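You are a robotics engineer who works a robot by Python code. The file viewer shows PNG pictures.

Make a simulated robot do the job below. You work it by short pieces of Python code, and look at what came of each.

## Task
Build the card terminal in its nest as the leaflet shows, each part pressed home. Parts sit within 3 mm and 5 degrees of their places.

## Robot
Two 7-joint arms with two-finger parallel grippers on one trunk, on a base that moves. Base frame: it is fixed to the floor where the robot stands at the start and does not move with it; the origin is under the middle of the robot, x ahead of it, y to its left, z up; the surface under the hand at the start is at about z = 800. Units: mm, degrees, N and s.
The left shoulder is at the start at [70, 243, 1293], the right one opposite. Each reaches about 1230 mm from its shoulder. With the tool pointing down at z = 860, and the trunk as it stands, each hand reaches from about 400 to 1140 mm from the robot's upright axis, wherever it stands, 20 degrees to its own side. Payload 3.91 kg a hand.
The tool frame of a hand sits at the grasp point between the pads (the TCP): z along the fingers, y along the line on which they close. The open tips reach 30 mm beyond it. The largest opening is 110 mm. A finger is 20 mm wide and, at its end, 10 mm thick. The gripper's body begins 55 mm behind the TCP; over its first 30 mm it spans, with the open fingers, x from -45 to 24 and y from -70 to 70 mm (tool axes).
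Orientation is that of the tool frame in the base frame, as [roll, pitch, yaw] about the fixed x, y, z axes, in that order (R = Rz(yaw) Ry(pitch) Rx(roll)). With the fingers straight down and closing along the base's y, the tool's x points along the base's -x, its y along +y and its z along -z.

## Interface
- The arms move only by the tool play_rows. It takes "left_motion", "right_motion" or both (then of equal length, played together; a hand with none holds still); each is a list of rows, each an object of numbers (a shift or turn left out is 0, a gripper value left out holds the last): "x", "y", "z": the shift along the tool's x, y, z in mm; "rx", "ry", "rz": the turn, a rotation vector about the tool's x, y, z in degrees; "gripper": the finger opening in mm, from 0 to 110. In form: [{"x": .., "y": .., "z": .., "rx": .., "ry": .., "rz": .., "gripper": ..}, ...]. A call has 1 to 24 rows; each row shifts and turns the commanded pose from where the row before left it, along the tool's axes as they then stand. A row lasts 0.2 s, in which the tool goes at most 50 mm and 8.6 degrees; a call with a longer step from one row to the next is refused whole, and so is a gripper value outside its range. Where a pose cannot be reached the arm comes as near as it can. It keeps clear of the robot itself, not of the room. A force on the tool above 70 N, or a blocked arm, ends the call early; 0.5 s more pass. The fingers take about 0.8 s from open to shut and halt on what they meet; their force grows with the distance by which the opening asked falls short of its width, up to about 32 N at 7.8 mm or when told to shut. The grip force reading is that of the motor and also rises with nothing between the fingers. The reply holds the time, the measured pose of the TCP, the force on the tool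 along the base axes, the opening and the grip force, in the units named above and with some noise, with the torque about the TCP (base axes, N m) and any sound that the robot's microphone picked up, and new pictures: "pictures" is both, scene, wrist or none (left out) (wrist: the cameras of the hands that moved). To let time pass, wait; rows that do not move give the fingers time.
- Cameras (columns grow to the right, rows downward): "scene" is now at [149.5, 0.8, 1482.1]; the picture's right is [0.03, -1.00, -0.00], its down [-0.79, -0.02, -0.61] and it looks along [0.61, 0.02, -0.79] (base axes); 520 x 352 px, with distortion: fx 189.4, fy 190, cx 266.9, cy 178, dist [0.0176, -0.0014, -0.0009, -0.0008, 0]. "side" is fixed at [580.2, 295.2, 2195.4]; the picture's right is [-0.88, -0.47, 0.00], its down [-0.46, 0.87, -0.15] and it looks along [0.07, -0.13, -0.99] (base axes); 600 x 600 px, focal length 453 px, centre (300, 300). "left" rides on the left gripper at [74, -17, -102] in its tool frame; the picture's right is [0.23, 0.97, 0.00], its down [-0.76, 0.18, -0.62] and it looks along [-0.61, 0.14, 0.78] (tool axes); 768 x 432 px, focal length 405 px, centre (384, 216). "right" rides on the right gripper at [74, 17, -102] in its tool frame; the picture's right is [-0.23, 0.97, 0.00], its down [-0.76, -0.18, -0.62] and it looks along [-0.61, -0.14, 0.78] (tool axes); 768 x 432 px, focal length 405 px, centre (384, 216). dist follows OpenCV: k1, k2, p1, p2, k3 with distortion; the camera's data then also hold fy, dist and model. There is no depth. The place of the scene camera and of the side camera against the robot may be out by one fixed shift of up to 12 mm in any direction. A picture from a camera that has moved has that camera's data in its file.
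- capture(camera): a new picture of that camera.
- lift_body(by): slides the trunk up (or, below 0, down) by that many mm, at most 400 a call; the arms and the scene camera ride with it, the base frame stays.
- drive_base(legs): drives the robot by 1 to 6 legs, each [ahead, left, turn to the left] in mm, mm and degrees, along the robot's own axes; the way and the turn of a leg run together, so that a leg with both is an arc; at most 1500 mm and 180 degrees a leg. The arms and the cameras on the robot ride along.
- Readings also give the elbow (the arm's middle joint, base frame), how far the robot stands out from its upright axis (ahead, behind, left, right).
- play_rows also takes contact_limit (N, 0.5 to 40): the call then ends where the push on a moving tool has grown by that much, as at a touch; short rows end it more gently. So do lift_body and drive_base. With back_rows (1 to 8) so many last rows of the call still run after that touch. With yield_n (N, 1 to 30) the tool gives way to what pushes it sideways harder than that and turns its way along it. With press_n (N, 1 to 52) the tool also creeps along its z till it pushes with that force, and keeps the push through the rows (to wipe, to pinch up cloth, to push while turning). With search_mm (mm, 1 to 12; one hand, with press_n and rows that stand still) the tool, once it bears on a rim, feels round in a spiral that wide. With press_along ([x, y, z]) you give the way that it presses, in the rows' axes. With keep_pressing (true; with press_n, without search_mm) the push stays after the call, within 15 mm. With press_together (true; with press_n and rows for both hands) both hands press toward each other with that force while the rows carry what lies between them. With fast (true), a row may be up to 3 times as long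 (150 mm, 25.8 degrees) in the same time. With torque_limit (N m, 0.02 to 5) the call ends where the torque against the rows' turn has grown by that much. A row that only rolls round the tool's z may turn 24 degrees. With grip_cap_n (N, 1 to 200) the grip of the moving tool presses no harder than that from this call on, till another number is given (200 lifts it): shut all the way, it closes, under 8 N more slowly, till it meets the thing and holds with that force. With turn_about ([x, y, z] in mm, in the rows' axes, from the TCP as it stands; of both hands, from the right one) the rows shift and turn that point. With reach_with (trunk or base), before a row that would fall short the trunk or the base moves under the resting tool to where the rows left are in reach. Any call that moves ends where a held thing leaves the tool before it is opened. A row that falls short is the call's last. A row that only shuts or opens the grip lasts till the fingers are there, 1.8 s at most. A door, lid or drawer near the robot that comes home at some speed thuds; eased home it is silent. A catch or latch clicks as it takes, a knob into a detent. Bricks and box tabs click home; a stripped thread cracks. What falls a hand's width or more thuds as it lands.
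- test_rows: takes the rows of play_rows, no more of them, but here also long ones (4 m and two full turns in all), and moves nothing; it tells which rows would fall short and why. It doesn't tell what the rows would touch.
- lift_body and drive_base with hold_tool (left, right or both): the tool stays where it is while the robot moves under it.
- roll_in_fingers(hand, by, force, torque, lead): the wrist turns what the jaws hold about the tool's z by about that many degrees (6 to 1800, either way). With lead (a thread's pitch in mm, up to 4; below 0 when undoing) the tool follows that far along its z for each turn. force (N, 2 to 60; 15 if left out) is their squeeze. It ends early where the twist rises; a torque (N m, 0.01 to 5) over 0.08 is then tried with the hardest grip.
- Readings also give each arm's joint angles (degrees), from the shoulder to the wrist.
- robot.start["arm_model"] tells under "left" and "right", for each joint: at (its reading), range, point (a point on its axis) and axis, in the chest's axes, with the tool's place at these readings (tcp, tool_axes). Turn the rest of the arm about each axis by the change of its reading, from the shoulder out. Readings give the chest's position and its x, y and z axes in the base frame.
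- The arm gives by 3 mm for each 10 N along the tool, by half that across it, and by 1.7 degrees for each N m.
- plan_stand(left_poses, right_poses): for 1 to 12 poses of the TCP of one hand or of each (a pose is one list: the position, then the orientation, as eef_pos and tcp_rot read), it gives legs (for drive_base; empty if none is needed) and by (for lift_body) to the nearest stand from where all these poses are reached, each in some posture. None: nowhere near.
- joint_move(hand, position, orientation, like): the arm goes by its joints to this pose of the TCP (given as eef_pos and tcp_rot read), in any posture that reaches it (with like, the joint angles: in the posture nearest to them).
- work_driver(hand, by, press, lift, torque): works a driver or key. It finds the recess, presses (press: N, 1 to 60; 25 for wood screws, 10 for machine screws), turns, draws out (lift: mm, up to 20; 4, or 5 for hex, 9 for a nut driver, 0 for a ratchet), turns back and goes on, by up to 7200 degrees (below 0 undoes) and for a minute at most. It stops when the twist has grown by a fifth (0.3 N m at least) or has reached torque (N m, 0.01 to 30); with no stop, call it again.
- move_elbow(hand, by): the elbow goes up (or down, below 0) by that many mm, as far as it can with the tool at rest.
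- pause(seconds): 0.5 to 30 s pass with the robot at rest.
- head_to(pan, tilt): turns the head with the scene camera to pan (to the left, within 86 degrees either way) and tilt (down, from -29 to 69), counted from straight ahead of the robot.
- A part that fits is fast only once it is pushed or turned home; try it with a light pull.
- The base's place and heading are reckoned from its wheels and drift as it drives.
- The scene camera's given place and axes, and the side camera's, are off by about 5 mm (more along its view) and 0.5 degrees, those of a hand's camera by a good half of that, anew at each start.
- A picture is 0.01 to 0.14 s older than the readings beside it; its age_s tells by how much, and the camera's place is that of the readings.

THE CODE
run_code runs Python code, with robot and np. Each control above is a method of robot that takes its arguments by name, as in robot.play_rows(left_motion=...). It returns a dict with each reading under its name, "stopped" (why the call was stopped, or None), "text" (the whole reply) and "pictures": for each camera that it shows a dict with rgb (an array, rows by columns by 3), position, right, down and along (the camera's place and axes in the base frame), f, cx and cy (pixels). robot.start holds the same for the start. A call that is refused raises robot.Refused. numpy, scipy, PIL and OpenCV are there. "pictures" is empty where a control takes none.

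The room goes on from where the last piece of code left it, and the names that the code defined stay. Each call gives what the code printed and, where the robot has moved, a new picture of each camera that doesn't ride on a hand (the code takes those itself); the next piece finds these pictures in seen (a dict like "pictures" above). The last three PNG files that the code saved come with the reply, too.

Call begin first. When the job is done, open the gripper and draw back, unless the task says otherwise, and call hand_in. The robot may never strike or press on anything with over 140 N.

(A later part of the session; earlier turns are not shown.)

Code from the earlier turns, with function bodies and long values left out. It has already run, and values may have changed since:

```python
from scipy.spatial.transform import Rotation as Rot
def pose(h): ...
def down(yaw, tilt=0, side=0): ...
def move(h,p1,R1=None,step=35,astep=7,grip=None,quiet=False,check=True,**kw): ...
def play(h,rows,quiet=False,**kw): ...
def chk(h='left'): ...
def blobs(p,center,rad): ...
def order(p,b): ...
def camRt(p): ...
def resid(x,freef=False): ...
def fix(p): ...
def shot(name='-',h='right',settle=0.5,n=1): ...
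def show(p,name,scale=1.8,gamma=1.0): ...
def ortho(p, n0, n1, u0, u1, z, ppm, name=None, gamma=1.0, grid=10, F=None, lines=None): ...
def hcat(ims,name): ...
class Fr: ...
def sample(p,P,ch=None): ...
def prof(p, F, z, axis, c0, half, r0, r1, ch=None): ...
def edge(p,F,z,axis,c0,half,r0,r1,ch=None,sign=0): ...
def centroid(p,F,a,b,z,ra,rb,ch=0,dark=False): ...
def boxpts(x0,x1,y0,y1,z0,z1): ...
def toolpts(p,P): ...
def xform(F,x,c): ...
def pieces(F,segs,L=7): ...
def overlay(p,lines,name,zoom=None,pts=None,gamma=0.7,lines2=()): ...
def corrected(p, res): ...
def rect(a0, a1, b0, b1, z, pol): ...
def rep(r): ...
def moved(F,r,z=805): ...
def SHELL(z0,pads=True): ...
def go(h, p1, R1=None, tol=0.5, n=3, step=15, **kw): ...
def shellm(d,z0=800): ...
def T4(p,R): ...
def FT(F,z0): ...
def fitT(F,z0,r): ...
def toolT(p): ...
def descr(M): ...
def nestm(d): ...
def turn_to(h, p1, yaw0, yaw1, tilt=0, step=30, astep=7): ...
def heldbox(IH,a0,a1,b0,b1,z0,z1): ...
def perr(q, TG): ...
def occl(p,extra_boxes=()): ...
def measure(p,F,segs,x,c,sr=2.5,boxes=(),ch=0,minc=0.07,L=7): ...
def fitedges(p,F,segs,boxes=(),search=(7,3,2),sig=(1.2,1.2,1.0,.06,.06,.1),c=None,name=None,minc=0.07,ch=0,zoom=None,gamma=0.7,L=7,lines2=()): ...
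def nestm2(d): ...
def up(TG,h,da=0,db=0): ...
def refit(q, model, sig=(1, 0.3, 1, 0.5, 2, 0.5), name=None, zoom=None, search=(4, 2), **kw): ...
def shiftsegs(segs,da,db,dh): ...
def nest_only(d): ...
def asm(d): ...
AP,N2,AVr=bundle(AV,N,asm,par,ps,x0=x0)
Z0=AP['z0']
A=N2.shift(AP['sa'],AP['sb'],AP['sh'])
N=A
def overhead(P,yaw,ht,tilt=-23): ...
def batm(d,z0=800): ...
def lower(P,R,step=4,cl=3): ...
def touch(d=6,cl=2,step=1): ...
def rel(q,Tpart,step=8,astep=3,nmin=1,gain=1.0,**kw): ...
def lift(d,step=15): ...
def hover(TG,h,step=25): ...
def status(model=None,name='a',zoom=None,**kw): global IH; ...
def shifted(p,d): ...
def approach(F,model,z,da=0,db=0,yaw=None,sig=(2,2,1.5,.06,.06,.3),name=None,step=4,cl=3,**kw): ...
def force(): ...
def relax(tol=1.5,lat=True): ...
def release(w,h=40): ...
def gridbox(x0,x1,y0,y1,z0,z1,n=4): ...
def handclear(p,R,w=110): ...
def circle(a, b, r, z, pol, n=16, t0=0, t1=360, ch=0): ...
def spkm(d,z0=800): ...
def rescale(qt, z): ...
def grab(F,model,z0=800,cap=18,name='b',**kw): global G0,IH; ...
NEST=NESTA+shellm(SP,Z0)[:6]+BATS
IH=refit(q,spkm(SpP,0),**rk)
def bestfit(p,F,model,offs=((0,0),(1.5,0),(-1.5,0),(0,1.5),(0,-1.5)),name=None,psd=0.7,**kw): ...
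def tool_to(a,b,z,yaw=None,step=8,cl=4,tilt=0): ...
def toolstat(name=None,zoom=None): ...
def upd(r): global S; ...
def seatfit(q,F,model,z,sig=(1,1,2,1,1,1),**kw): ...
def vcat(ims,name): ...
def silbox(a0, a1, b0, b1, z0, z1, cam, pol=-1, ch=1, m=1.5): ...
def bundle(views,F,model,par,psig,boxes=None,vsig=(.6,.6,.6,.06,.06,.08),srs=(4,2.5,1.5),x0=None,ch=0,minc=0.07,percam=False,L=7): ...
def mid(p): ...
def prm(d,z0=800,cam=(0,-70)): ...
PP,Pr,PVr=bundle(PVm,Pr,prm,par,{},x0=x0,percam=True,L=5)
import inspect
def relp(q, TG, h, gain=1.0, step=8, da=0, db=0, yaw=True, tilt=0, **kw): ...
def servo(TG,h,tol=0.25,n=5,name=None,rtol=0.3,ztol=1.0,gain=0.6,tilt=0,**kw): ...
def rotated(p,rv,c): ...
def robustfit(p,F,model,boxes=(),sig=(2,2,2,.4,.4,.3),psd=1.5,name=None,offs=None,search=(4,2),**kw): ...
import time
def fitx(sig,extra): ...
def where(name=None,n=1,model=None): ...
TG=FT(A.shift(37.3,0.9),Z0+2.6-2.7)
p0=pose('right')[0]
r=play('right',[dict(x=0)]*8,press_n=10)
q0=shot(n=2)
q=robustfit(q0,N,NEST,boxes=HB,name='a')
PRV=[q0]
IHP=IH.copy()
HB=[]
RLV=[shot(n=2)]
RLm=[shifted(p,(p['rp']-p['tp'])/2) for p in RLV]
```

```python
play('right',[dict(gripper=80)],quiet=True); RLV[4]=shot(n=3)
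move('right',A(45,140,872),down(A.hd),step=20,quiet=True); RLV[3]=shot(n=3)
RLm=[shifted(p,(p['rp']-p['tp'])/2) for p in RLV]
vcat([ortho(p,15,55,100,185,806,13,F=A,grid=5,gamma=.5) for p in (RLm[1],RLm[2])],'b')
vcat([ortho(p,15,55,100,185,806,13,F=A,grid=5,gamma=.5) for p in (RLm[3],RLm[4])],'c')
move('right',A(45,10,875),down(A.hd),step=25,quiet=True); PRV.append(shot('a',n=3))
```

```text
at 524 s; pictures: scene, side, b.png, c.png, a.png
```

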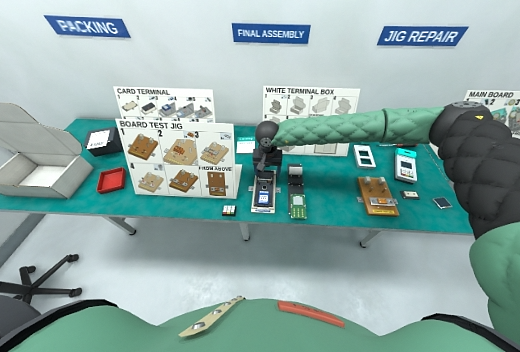

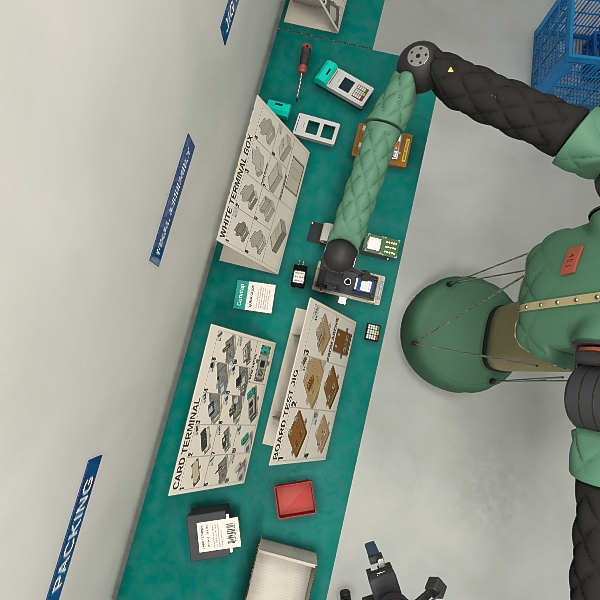

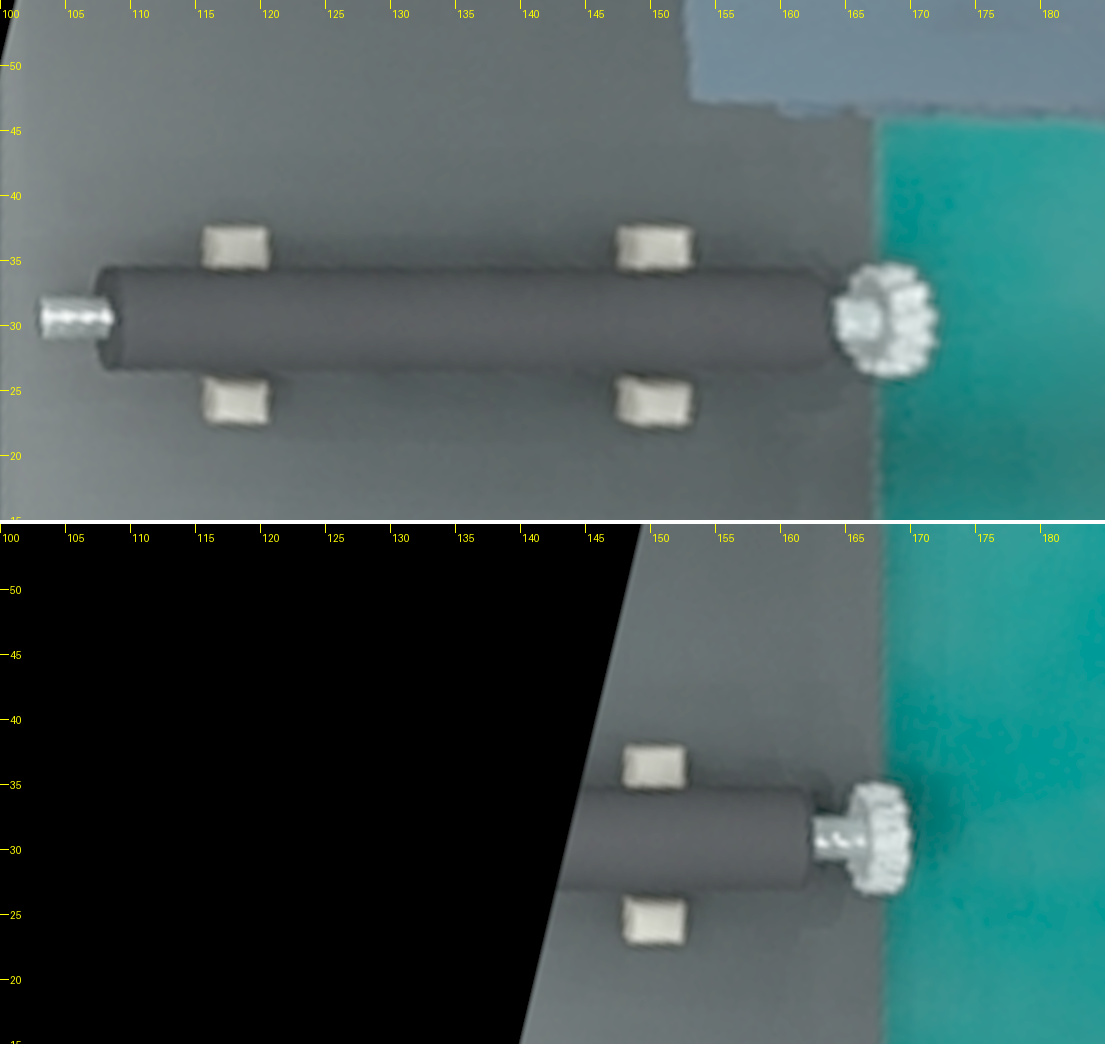

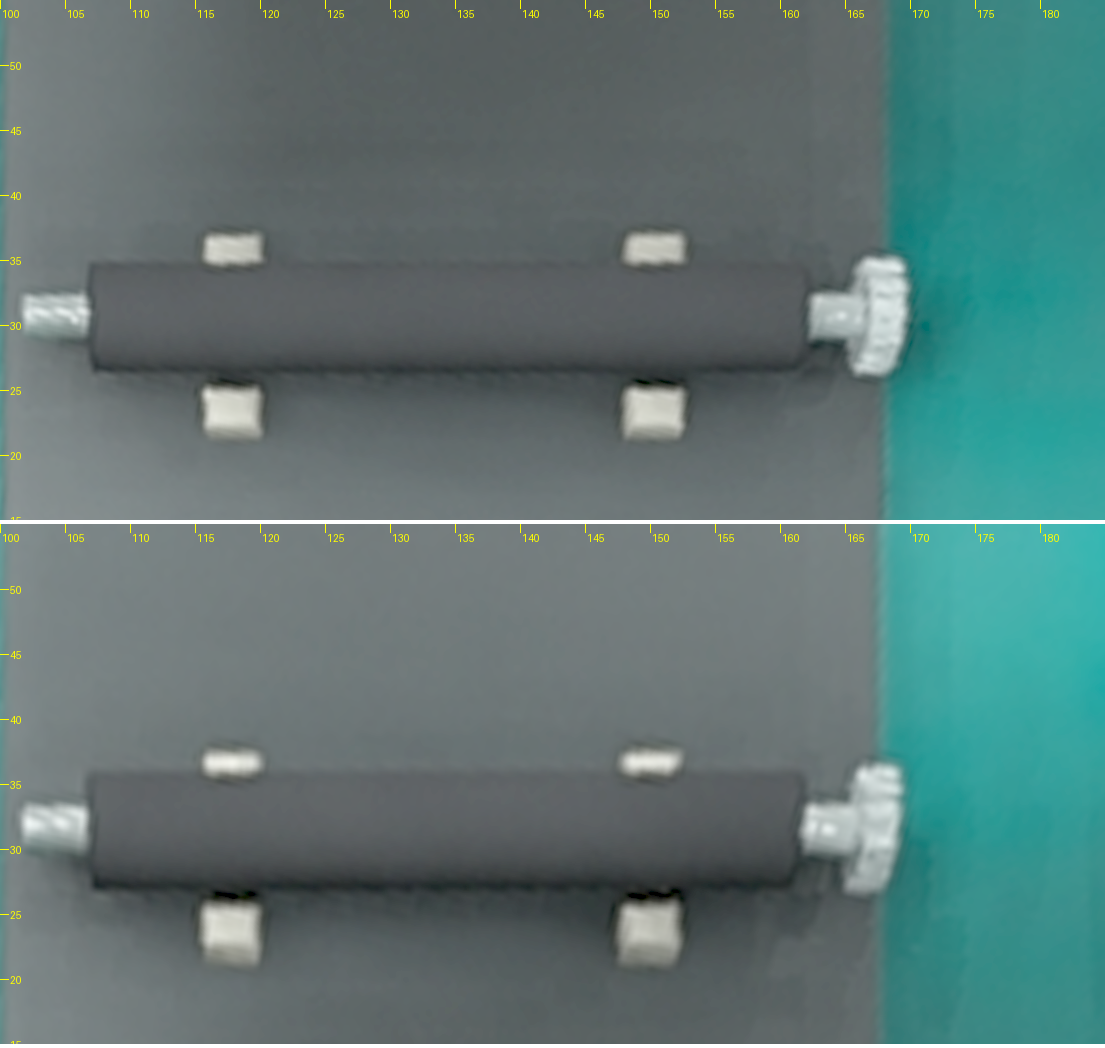

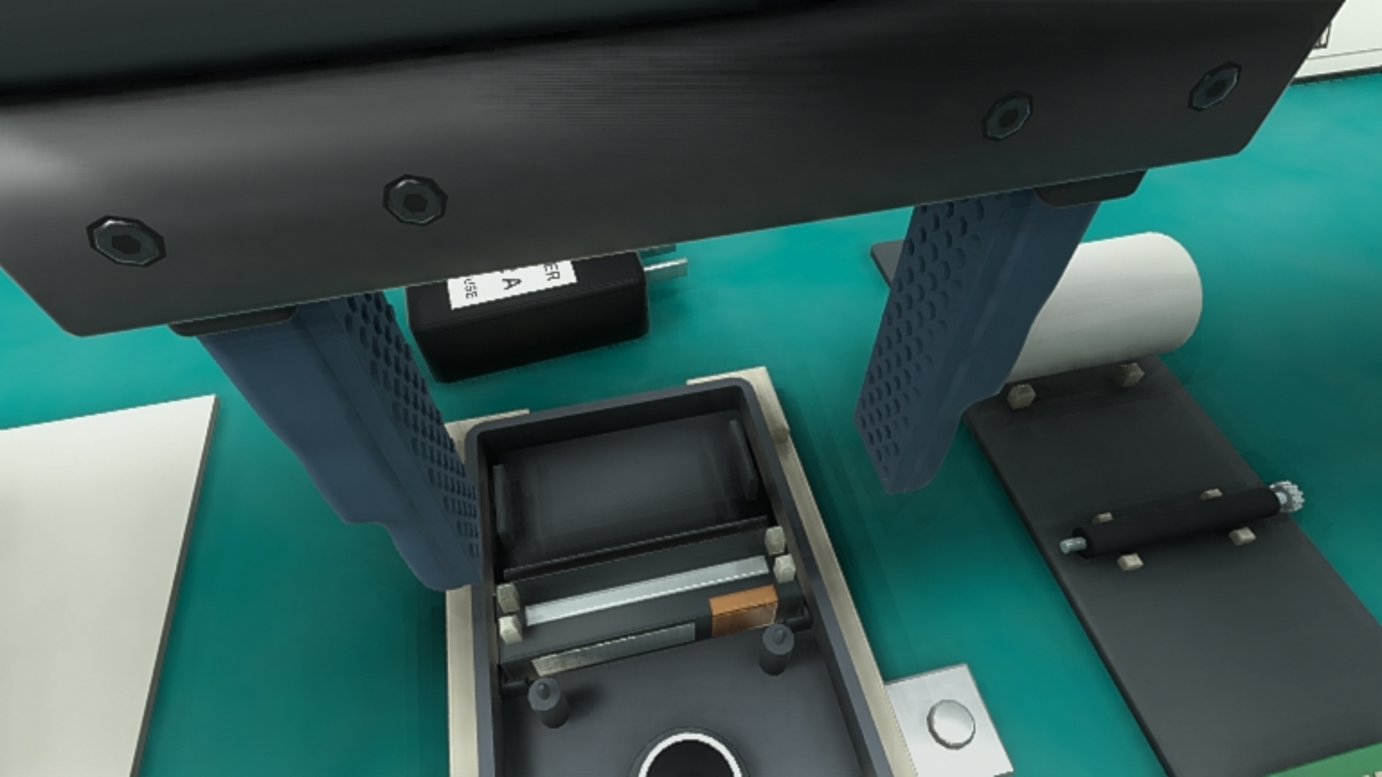

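```python
q1=robustfit(PRV[3],N,NEST,sig=(2,2,1,.1,.1,.2),psd=.8); print(q1['off'],q1['fit']['n'],q1['fit']['rms'],q1['all'])
ZP=Z0+2.6+14
I1=ortho(q1,20,55,-40,40,ZP,14,F=A,grid=5,gamma=.6); I2=ortho(q1,20,55,-40,40,ZP+6,14,F=A,grid=5,gamma=.6); vcat([I1,I2],'a')
move('right',A(80,10,872),down(A.hd),step=25,quiet=True); PRV.append(shot(n=3))
q2=robustfit(PRV[4],N,NEST,sig=(2,2,1,.1,.1,.2),psd=.8); print(q2['off'],q2['fit']['n'],q2['fit']['rms'],q2['all'])
I1=ortho(q2,20,55,-40,40,ZP,14,F=A,grid=5,gamma=.6); I2=ortho(q2,20,55,-40,40,ZP+6,14,F=A,grid=5,gamma=.6); vcat([I1,I2],'b')
```

```text
[ 1.77 -0.03 -0.01] 87 0.1740050002986116 [66, 66, 66, 66, 66, 66, 66, 66, 66]
[-0.62 -1.91  0.07] 56 0.2590503546005752 [41, 41, 40, 41, 41, 41, 41, 41, 40]
at 525 s; pictures: scene, side, a.png, b.png
```

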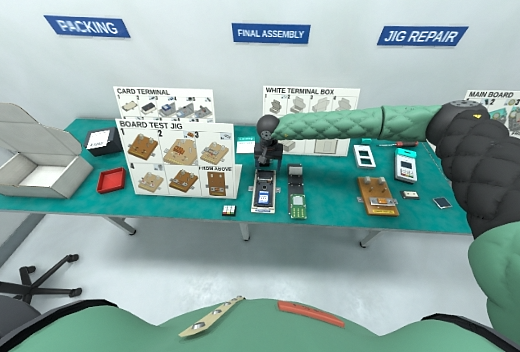

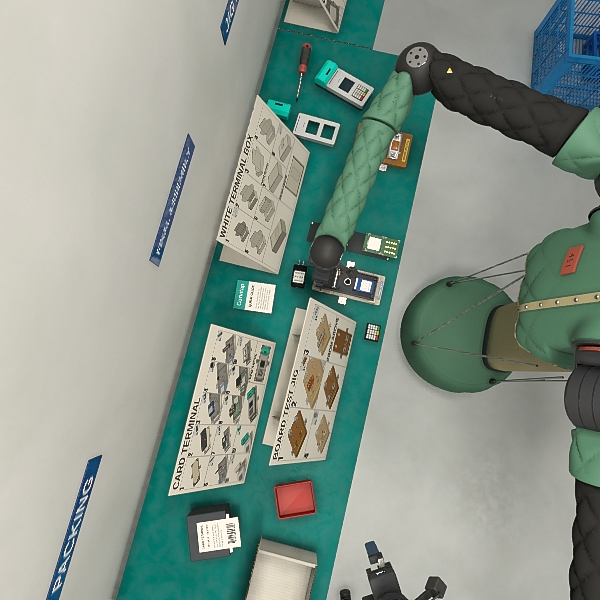

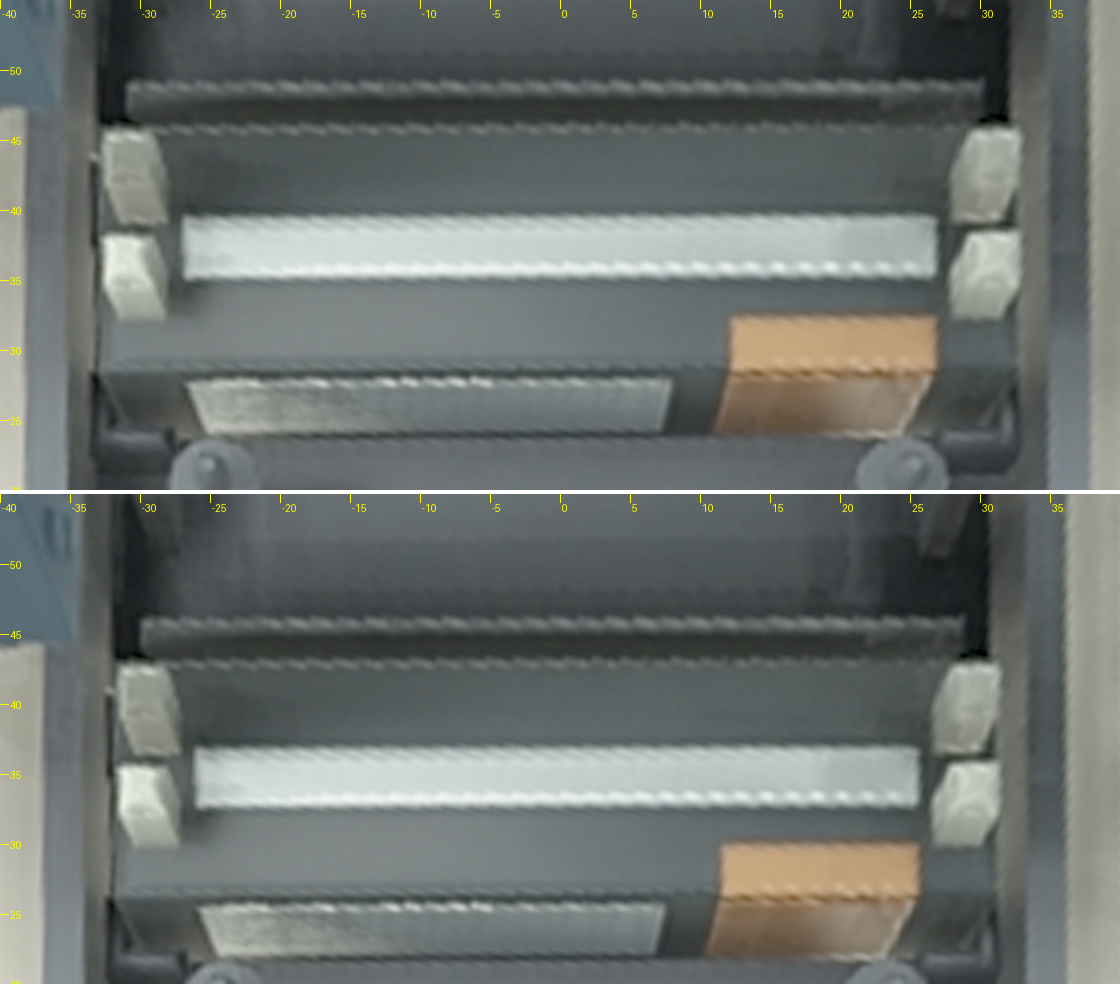

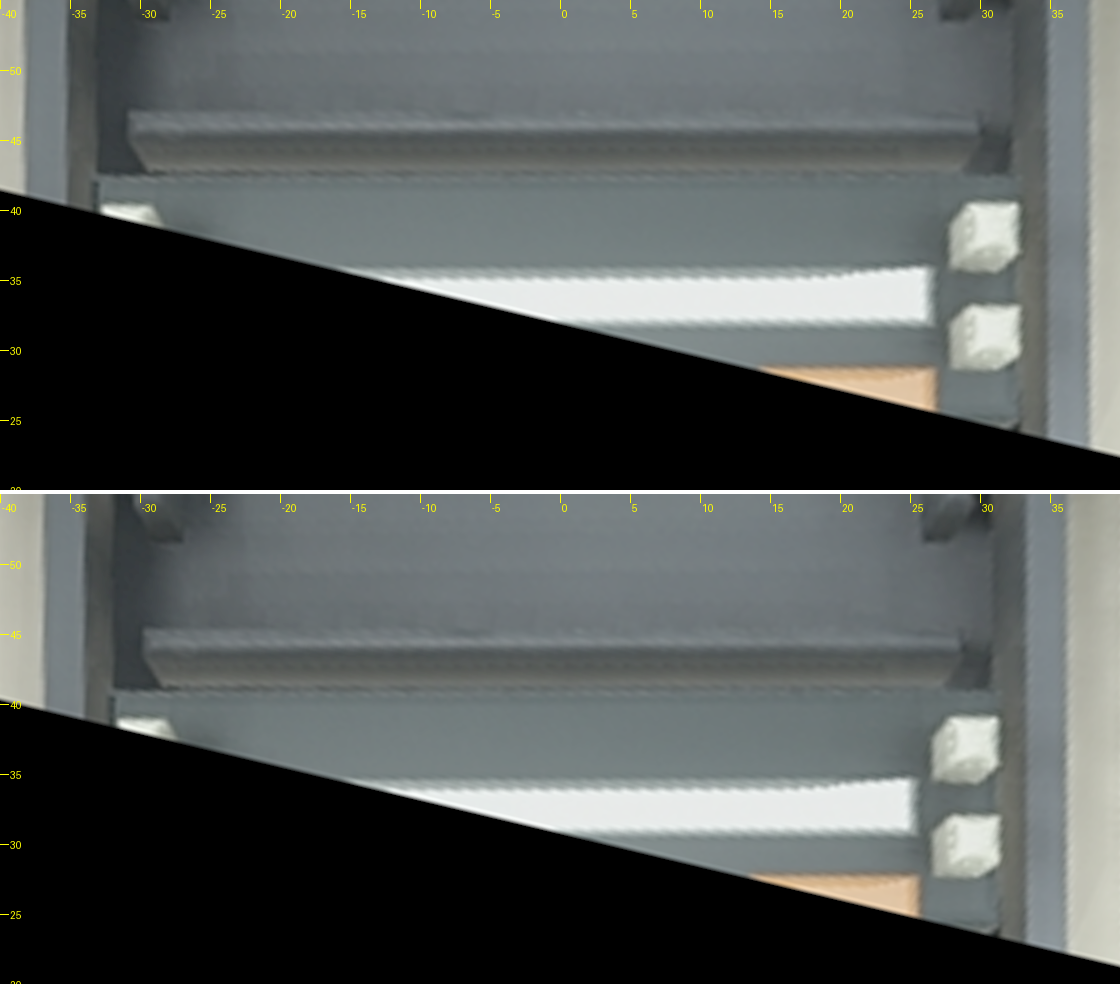

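```python
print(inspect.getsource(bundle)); print(PP); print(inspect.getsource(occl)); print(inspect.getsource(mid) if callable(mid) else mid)
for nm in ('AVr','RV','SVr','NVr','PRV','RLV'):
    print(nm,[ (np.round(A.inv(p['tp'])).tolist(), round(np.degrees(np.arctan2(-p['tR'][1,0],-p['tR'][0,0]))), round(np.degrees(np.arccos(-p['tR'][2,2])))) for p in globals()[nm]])
```

```text
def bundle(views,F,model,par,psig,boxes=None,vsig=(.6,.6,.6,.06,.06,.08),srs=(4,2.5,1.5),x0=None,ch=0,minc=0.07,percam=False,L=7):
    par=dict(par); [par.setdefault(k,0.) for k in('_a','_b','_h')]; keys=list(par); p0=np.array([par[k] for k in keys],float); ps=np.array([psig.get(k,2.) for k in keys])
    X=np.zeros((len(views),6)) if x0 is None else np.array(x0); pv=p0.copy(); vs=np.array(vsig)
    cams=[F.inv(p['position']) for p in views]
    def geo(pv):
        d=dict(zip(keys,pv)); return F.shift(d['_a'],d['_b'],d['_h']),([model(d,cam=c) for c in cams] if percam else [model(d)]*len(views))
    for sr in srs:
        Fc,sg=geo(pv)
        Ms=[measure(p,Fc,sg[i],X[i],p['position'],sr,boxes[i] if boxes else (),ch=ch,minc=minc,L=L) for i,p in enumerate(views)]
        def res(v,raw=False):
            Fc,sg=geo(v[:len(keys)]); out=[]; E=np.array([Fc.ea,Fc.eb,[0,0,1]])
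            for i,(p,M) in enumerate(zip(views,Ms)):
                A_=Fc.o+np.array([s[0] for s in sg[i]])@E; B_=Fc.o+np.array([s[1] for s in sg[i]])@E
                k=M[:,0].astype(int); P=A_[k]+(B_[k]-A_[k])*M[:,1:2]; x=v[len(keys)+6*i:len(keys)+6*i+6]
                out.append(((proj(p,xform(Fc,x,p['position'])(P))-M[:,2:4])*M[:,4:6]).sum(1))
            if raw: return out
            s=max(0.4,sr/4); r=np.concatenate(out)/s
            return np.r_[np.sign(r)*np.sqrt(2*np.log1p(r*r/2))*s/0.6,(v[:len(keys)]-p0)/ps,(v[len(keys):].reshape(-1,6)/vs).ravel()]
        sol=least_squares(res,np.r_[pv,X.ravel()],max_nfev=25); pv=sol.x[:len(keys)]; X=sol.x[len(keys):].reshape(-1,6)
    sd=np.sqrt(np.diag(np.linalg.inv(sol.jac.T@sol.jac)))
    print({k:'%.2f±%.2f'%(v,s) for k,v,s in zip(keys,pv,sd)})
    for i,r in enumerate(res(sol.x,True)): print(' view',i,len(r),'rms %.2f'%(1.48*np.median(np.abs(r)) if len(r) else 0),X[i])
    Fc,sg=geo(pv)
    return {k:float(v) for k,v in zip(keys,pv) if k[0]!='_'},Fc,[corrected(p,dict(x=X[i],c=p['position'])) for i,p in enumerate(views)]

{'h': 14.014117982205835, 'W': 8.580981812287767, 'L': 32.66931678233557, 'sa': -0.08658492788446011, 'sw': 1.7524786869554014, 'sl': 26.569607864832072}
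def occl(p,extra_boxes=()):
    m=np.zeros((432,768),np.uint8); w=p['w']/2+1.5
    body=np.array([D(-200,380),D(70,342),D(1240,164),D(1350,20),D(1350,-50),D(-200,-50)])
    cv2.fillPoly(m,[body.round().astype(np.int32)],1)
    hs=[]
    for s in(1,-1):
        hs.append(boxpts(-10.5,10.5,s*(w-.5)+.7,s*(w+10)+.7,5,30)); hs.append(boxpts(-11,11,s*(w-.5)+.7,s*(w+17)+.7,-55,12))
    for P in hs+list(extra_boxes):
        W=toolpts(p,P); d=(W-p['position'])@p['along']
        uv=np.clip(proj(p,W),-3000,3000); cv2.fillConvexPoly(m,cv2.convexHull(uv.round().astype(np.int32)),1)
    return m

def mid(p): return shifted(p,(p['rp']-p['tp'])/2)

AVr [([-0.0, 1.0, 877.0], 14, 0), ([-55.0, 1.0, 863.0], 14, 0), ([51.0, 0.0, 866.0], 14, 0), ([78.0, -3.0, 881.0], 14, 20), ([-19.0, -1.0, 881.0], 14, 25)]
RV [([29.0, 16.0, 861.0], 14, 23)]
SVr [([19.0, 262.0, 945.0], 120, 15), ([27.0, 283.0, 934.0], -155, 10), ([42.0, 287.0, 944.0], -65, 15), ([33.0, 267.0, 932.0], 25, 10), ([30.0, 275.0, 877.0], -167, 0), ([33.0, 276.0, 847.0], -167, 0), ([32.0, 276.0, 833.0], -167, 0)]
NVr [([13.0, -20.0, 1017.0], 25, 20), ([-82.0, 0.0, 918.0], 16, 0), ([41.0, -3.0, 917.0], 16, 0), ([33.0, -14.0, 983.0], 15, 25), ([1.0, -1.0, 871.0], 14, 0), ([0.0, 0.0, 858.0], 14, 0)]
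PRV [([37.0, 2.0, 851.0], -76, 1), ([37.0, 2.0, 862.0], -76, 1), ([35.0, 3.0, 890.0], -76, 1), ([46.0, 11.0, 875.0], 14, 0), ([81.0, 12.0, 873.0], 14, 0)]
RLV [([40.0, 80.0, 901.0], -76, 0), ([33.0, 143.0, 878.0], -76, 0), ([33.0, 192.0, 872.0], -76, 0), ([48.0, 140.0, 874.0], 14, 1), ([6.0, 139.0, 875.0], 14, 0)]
at 525 s; pictures: none, as the robot has not moved
```

```python
def nm(d):
    S_=[]
    for i,s in enumerate(NEST):
        P=np.array([s[0],s[1]],float)
        if i<4: P[:,1]+=np.sign(P[:,1])*d['nb']+d['nb0']; P[:,2]+=d['nz']
        elif i<10:
            P[:,2]+=d['lz']; P[:,0]+=d['la']
            if i>=8: P[:,1]+=np.sign(P[:,1])*d['lb']
        elif i<14: P[:,0]+=d['ta']; P[:,2]+=d['nz']
        elif i<17: P[:,1]+=d['hb']+d['hs']*P[:,0]/100
        elif i<19: P[:,0]+=d['fa']; P[:,1]+=d['fb']
        elif i<25:
            P[:,2]+=d['rz']
            if i<21: P[:,1]+=np.sign(P[:,1])*d['wo']
            elif i<23: P[:,1]+=np.sign(P[:,1])*d['wi']
            else: P[:,0]+=np.sign(P[:,0])*d['li']
        else: P[:,2]+=d['bz']; P[:,0]=(P[:,0]+55)*(1+d['bs']/100)-55+d['ba']; P[:,1]=P[:,1]*(1+d['bs']/100)+d['bb']
        S_.append((tuple(P[0]),tuple(P[1]))+tuple(s[2:]))
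    S_+=rect(d['pa']-d['sw'],d['pa']+d['sw'],d['pb']-d['sl'],d['pb']+d['sl'],d['pz'],1)
    return S_
par=dict(nb=0,nb0=0,nz=0,lz=0,la=0,lb=0,ta=0,hb=0,hs=0,fa=0,fb=0,rz=0,wo=0,wi=0,li=0,bz=0,bs=0,ba=0,bb=0,pa=37.2,pb=0,sw=1.8,sl=26.6,pz=Z0+2.6+14.5)
psig={k:1. for k in par}; psig.update(_a=1e-3,_b=1e-3,_h=1e-3,sw=.2,sl=.3,hs=.3)
views=[mid(p) for p in PRV[:4]]+list(AVr)
bx=[[heldbox(IHP,-9,9,-33,33,0,22)]]+[()]*8
x0=[]
for p,b_ in zip(views,bx):
    q=robustfit(p,N,NEST,boxes=b_,psd=2) if len(x0)<4 else p
    Rr=p['tR']@q['tR'].T; x0.append(np.r_[p['position']-q['position'],np.degrees(Rot.from_matrix(Rr).as_rotvec())])
    x0[-1][:3]=Rr@(p['position']-q['position'])
t0=time.time(); NP,_,VV=bundle(views,N,nm,par,psig,boxes=bx,vsig=(.7,.7,.7,.12,.12,.12),srs=(3,2,1.5),x0=x0); print(time.time()-t0)
NEST2=nm(NP)
for i in (0,2,3): overlay(VV[i],[np.array([N(*s[0]),N(*s[1])]) for s in NEST2],'abcc'[i if i<2 else i-1])
print([A.inv((toolT(VV[0])@IHP)[:3,3])])
```

```text
{'nb': '0.32±0.09', 'nb0': '0.13±0.04', 'nz': '-0.40±0.30', 'lz': '1.08±0.37', 'la': '-0.08±0.13', 'lb': '-0.14±0.17', 'ta': '-2.99±0.29', 'hb': '0.45±0.15', 'hs': '-0.03±0.07', 'fa': '0.53±0.30', 'fb': '-0.36±0.15', 'rz': '0.91±0.25', 'wo': '-0.14±0.07', 'wi': '0.01±0.06', 'li': '0.31±0.16', 'bz': '2.34±0.34', 'bs': '-0.69±0.37', 'ba': '-0.82±0.20', 'bb': '-0.26±0.16', 'pa': '37.02±0.11', 'pb': '0.18±0.15', 'sw': '2.02±0.05', 'sl': '26.44±0.12', 'pz': '826.19±0.31', '_a': '0.00±0.00', '_b': '-0.00±0.00', '_h': '-0.00±0.00'}
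 view 0 95 rms 0.33 [ 1.52  1.4   2.52  0.13 -0.1   0.04]
 view 1 114 rms 0.30 [2.8  1.12 2.11 0.18 0.27 0.04]
 view 2 142 rms 0.34 [-0.56 -0.13 -0.44 -0.01  0.19  0.09]
 view 3 105 rms 0.34 [-1.78  0.68 -0.59 -0.31  0.06 -0.18]
 view 4 145 rms 0.08 [-0.18  0.07 -0.6  -0.03  0.05 -0.03]
 view 5 120 rms 0.09 [ 0.13  0.19 -0.66 -0.04  0.01 -0.  ]
 view 6 92 rms 0.10 [-0.35  0.01 -0.59 -0.03  0.02 -0.  ]
 view 7 80 rms 0.10 [-0.27 -0.06 -0.67 -0.01  0.04 -0.02]
 view 8 123 rms 0.12 [ 0.29  0.06 -0.71  0.    0.03 -0.  ]
9.580760717391968
[array([ 35.  ,   1.3 , 809.04])]
at 525 s; pictures: a.png, b.png, c.png
```

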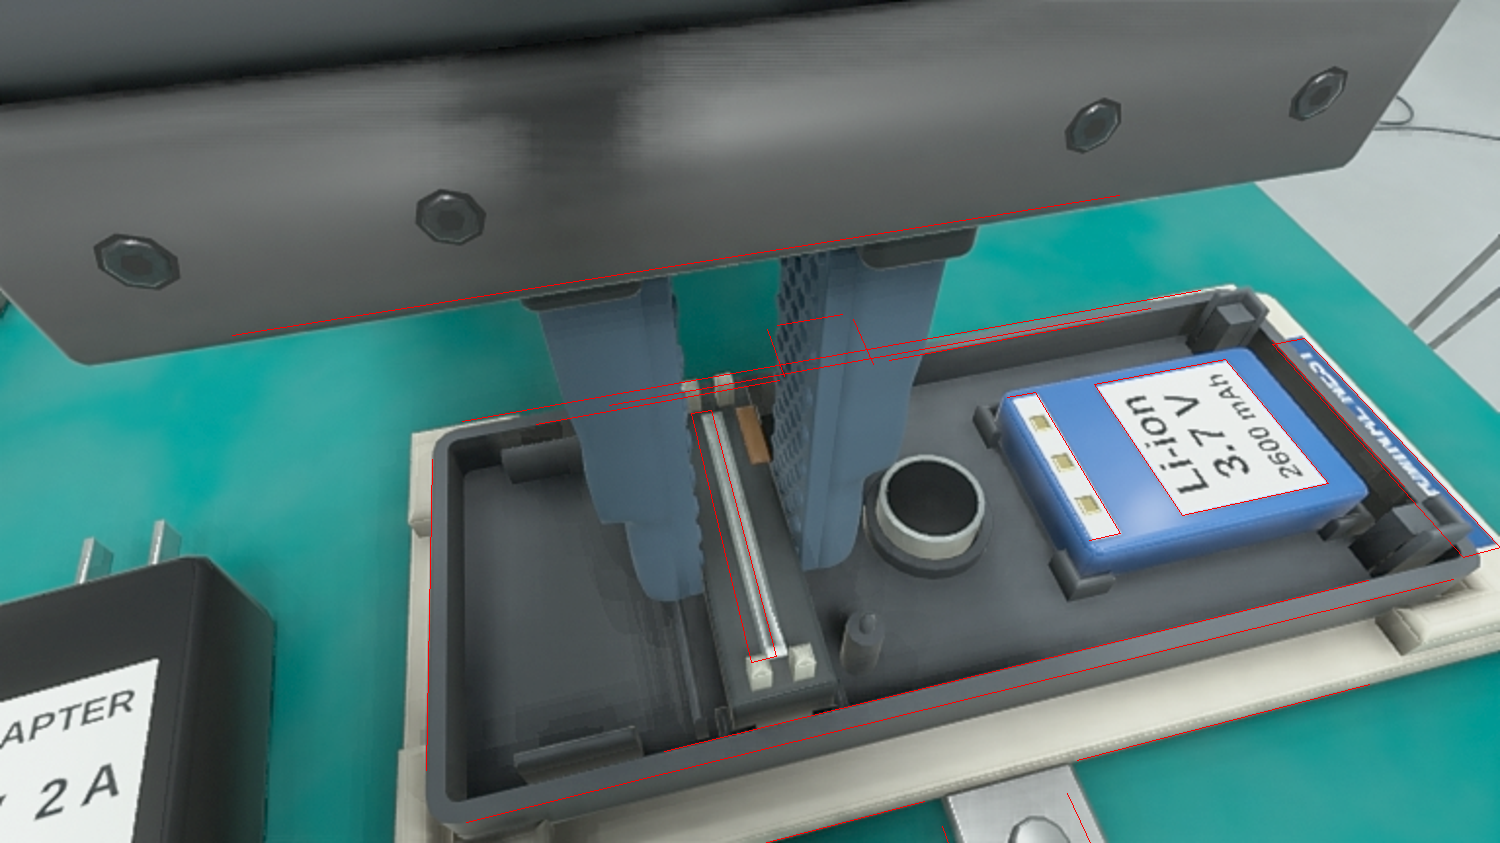

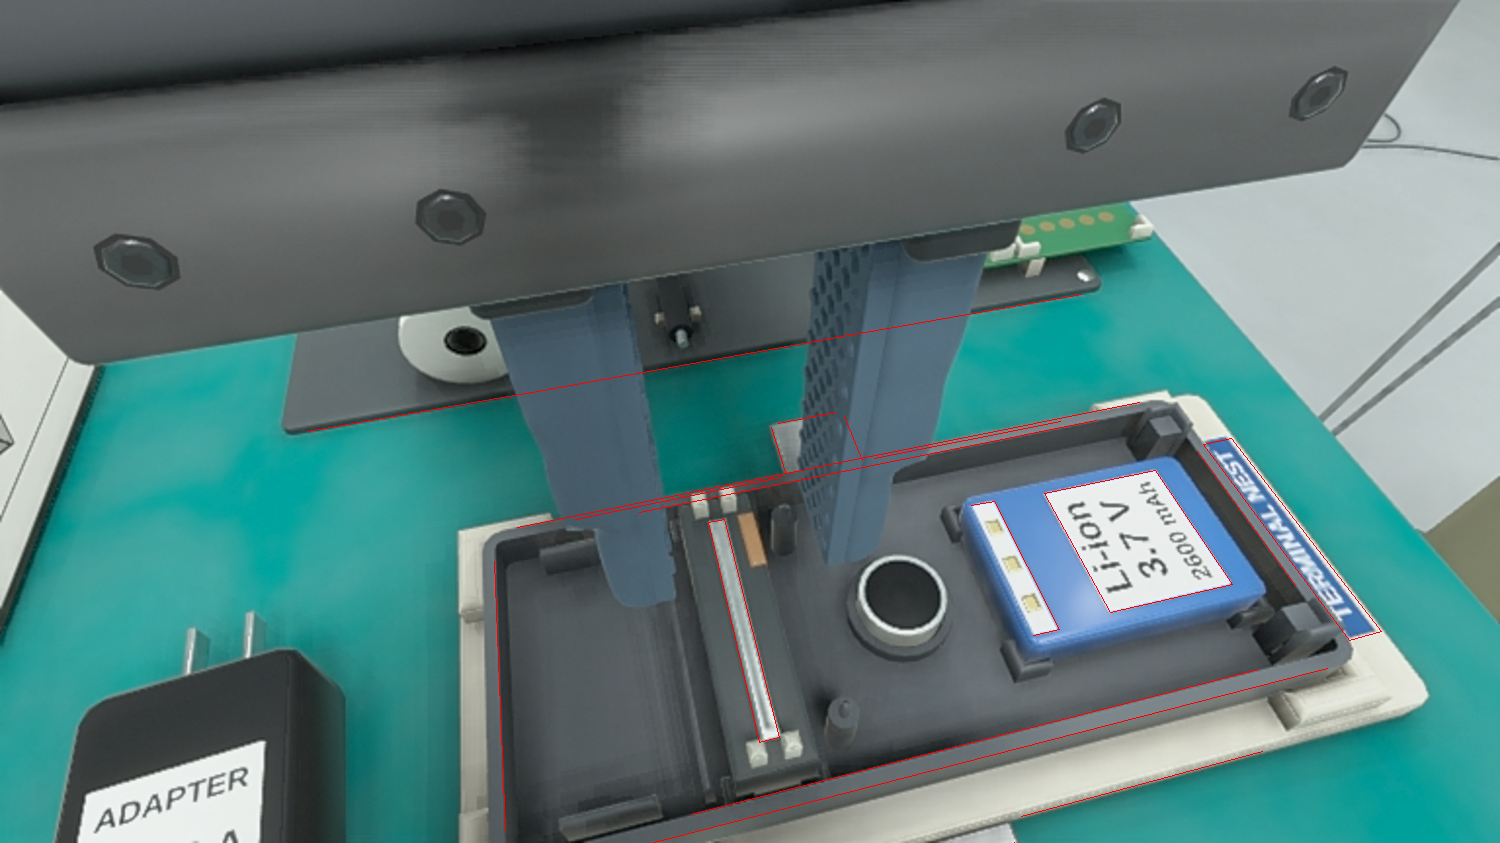

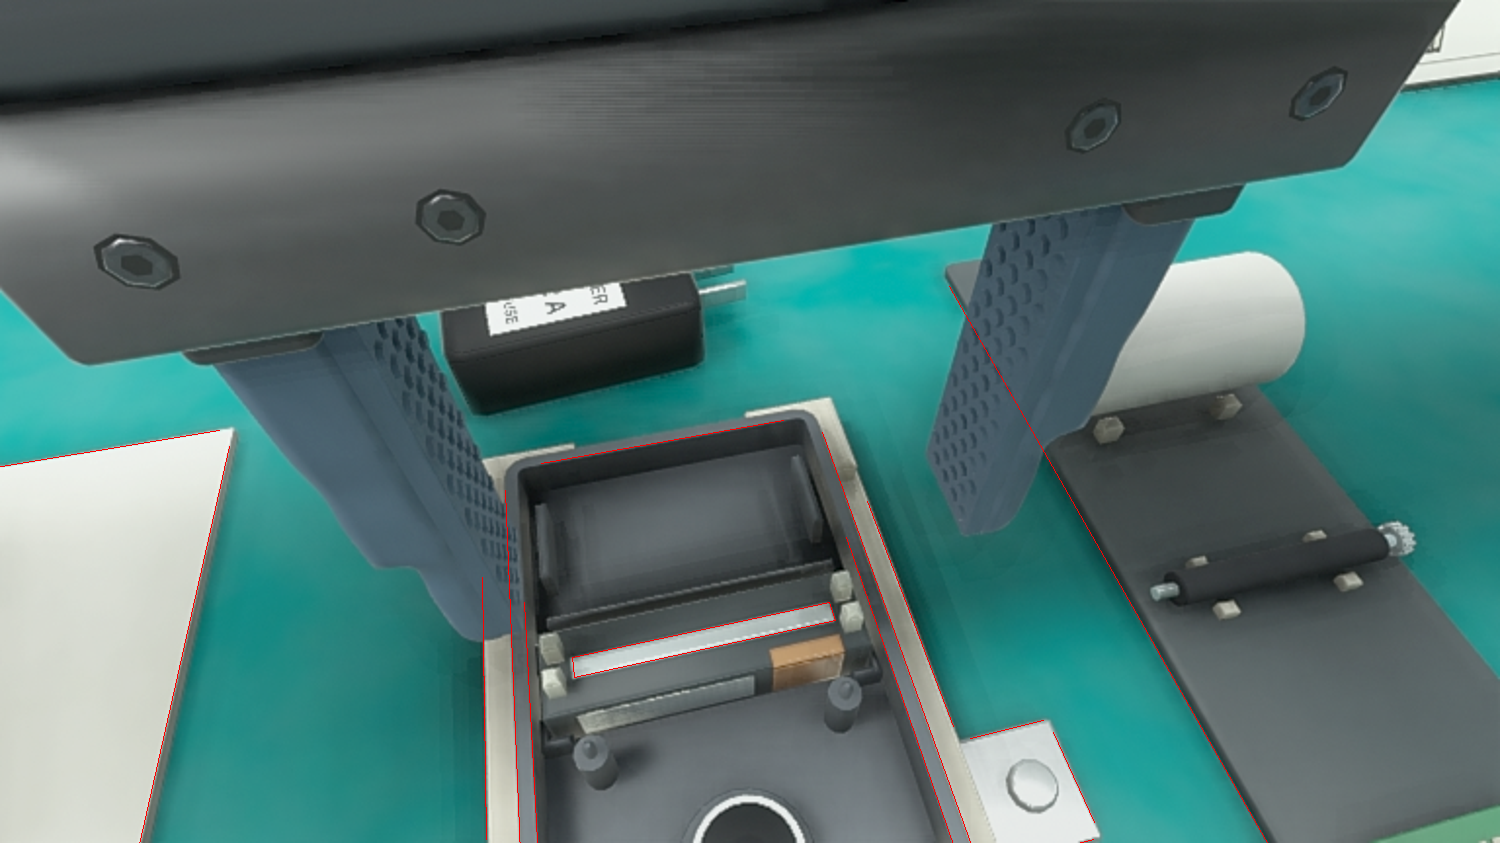

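```python
par2=dict(NP); par2.update(ta=-1.5)
bx=[()]*9
x0=[]
for i,p in enumerate(views):
    q=robustfit(p,N,nm(par2),sig=(1,1,1,.15,.15,.15),psd=.7) if i<4 else p
    Rr=p['tR']@q['tR'].T; x0.append(np.r_[Rr@(p['position']-q['position']),np.degrees(Rot.from_matrix(Rr).as_rotvec())]); 
    if i<4: print(q['off'],q['all'])
NP,_,VV=bundle(views,N,nm,par2,psig,boxes=bx,vsig=(.7,.7,.7,.12,.12,.12),srs=(3,2,1.5),x0=x0)
NEST2=nm(NP)
for i,nm_ in ((0,'a'),(1,'b'),(5,'c')): overlay(VV[i],[np.array([N(*s[0]),N(*s[1])]) for s in NEST2],nm_)
print([A.inv((toolT(VV[0])@IHP)[:3,3])])
```

```text
[ 0.79 -1.14 -0.35] [65, 64, 60, 64, 51, 64, 61, 63, 58]
[ 0.38 -1.02 -0.05] [83, 82, 84, 82, 83, 82, 83, 82, 84]
[ 0.75 -0.12  0.87] [99, 99, 100, 98, 100, 99, 99, 98, 100]
[ 2.44 -0.16  0.62] [82, 51, 82, 82, 50, 83, 82, 82, 82]
{'nb': '0.43±0.08', 'nb0': '0.20±0.04', 'nz': '-0.92±0.28', 'lz': '1.21±0.37', 'la': '0.02±0.13', 'lb': '-0.24±0.16', 'ta': '-2.54±0.22', 'hb': '0.43±0.15', 'hs': '-0.06±0.07', 'fa': '0.27±0.31', 'fb': '-0.24±0.15', 'rz': '1.06±0.25', 'wo': '-0.19±0.07', 'wi': '-0.04±0.06', 'li': '-0.12±0.16', 'bz': '1.99±0.32', 'bs': '-0.11±0.31', 'ba': '-0.67±0.19', 'bb': '0.14±0.14', 'pa': '36.72±0.09', 'pb': '0.13±0.13', 'sw': '1.99±0.04', 'sl': '26.39±0.10', 'pz': '826.64±0.28', '_a': '-0.00±0.00', '_b': '-0.00±0.00', '_h': '-0.00±0.00'}
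 view 0 116 rms 0.25 [ 0.61  0.83  0.38 -0.03  0.18 -0.  ]
 view 1 137 rms 0.21 [ 0.19  0.83  0.96 -0.03  0.14  0.04]
 view 2 145 rms 0.22 [-0.42 -0.12  0.23  0.08  0.2   0.08]
 view 3 104 rms 0.30 [-1.78  0.71 -0.47 -0.3   0.04 -0.19]
 view 4 147 rms 0.09 [-0.4  -0.02 -0.54  0.    0.   -0.02]
 view 5 124 rms 0.12 [-0.35  0.05 -0.6  -0.02 -0.01 -0.01]
 view 6 92 rms 0.09 [-0.31  0.03 -0.47 -0.01  0.01 -0.02]
 view 7 80 rms 0.10 [-0.04 -0.01 -0.55  0.01  0.    0.  ]
 view 8 124 rms 0.10 [ 0.02 -0.05 -0.56  0.03  0.03 -0.  ]
[array([ 36.85,   0.78, 810.98])]
at 525 s; pictures: a.png, b.png, c.png
```

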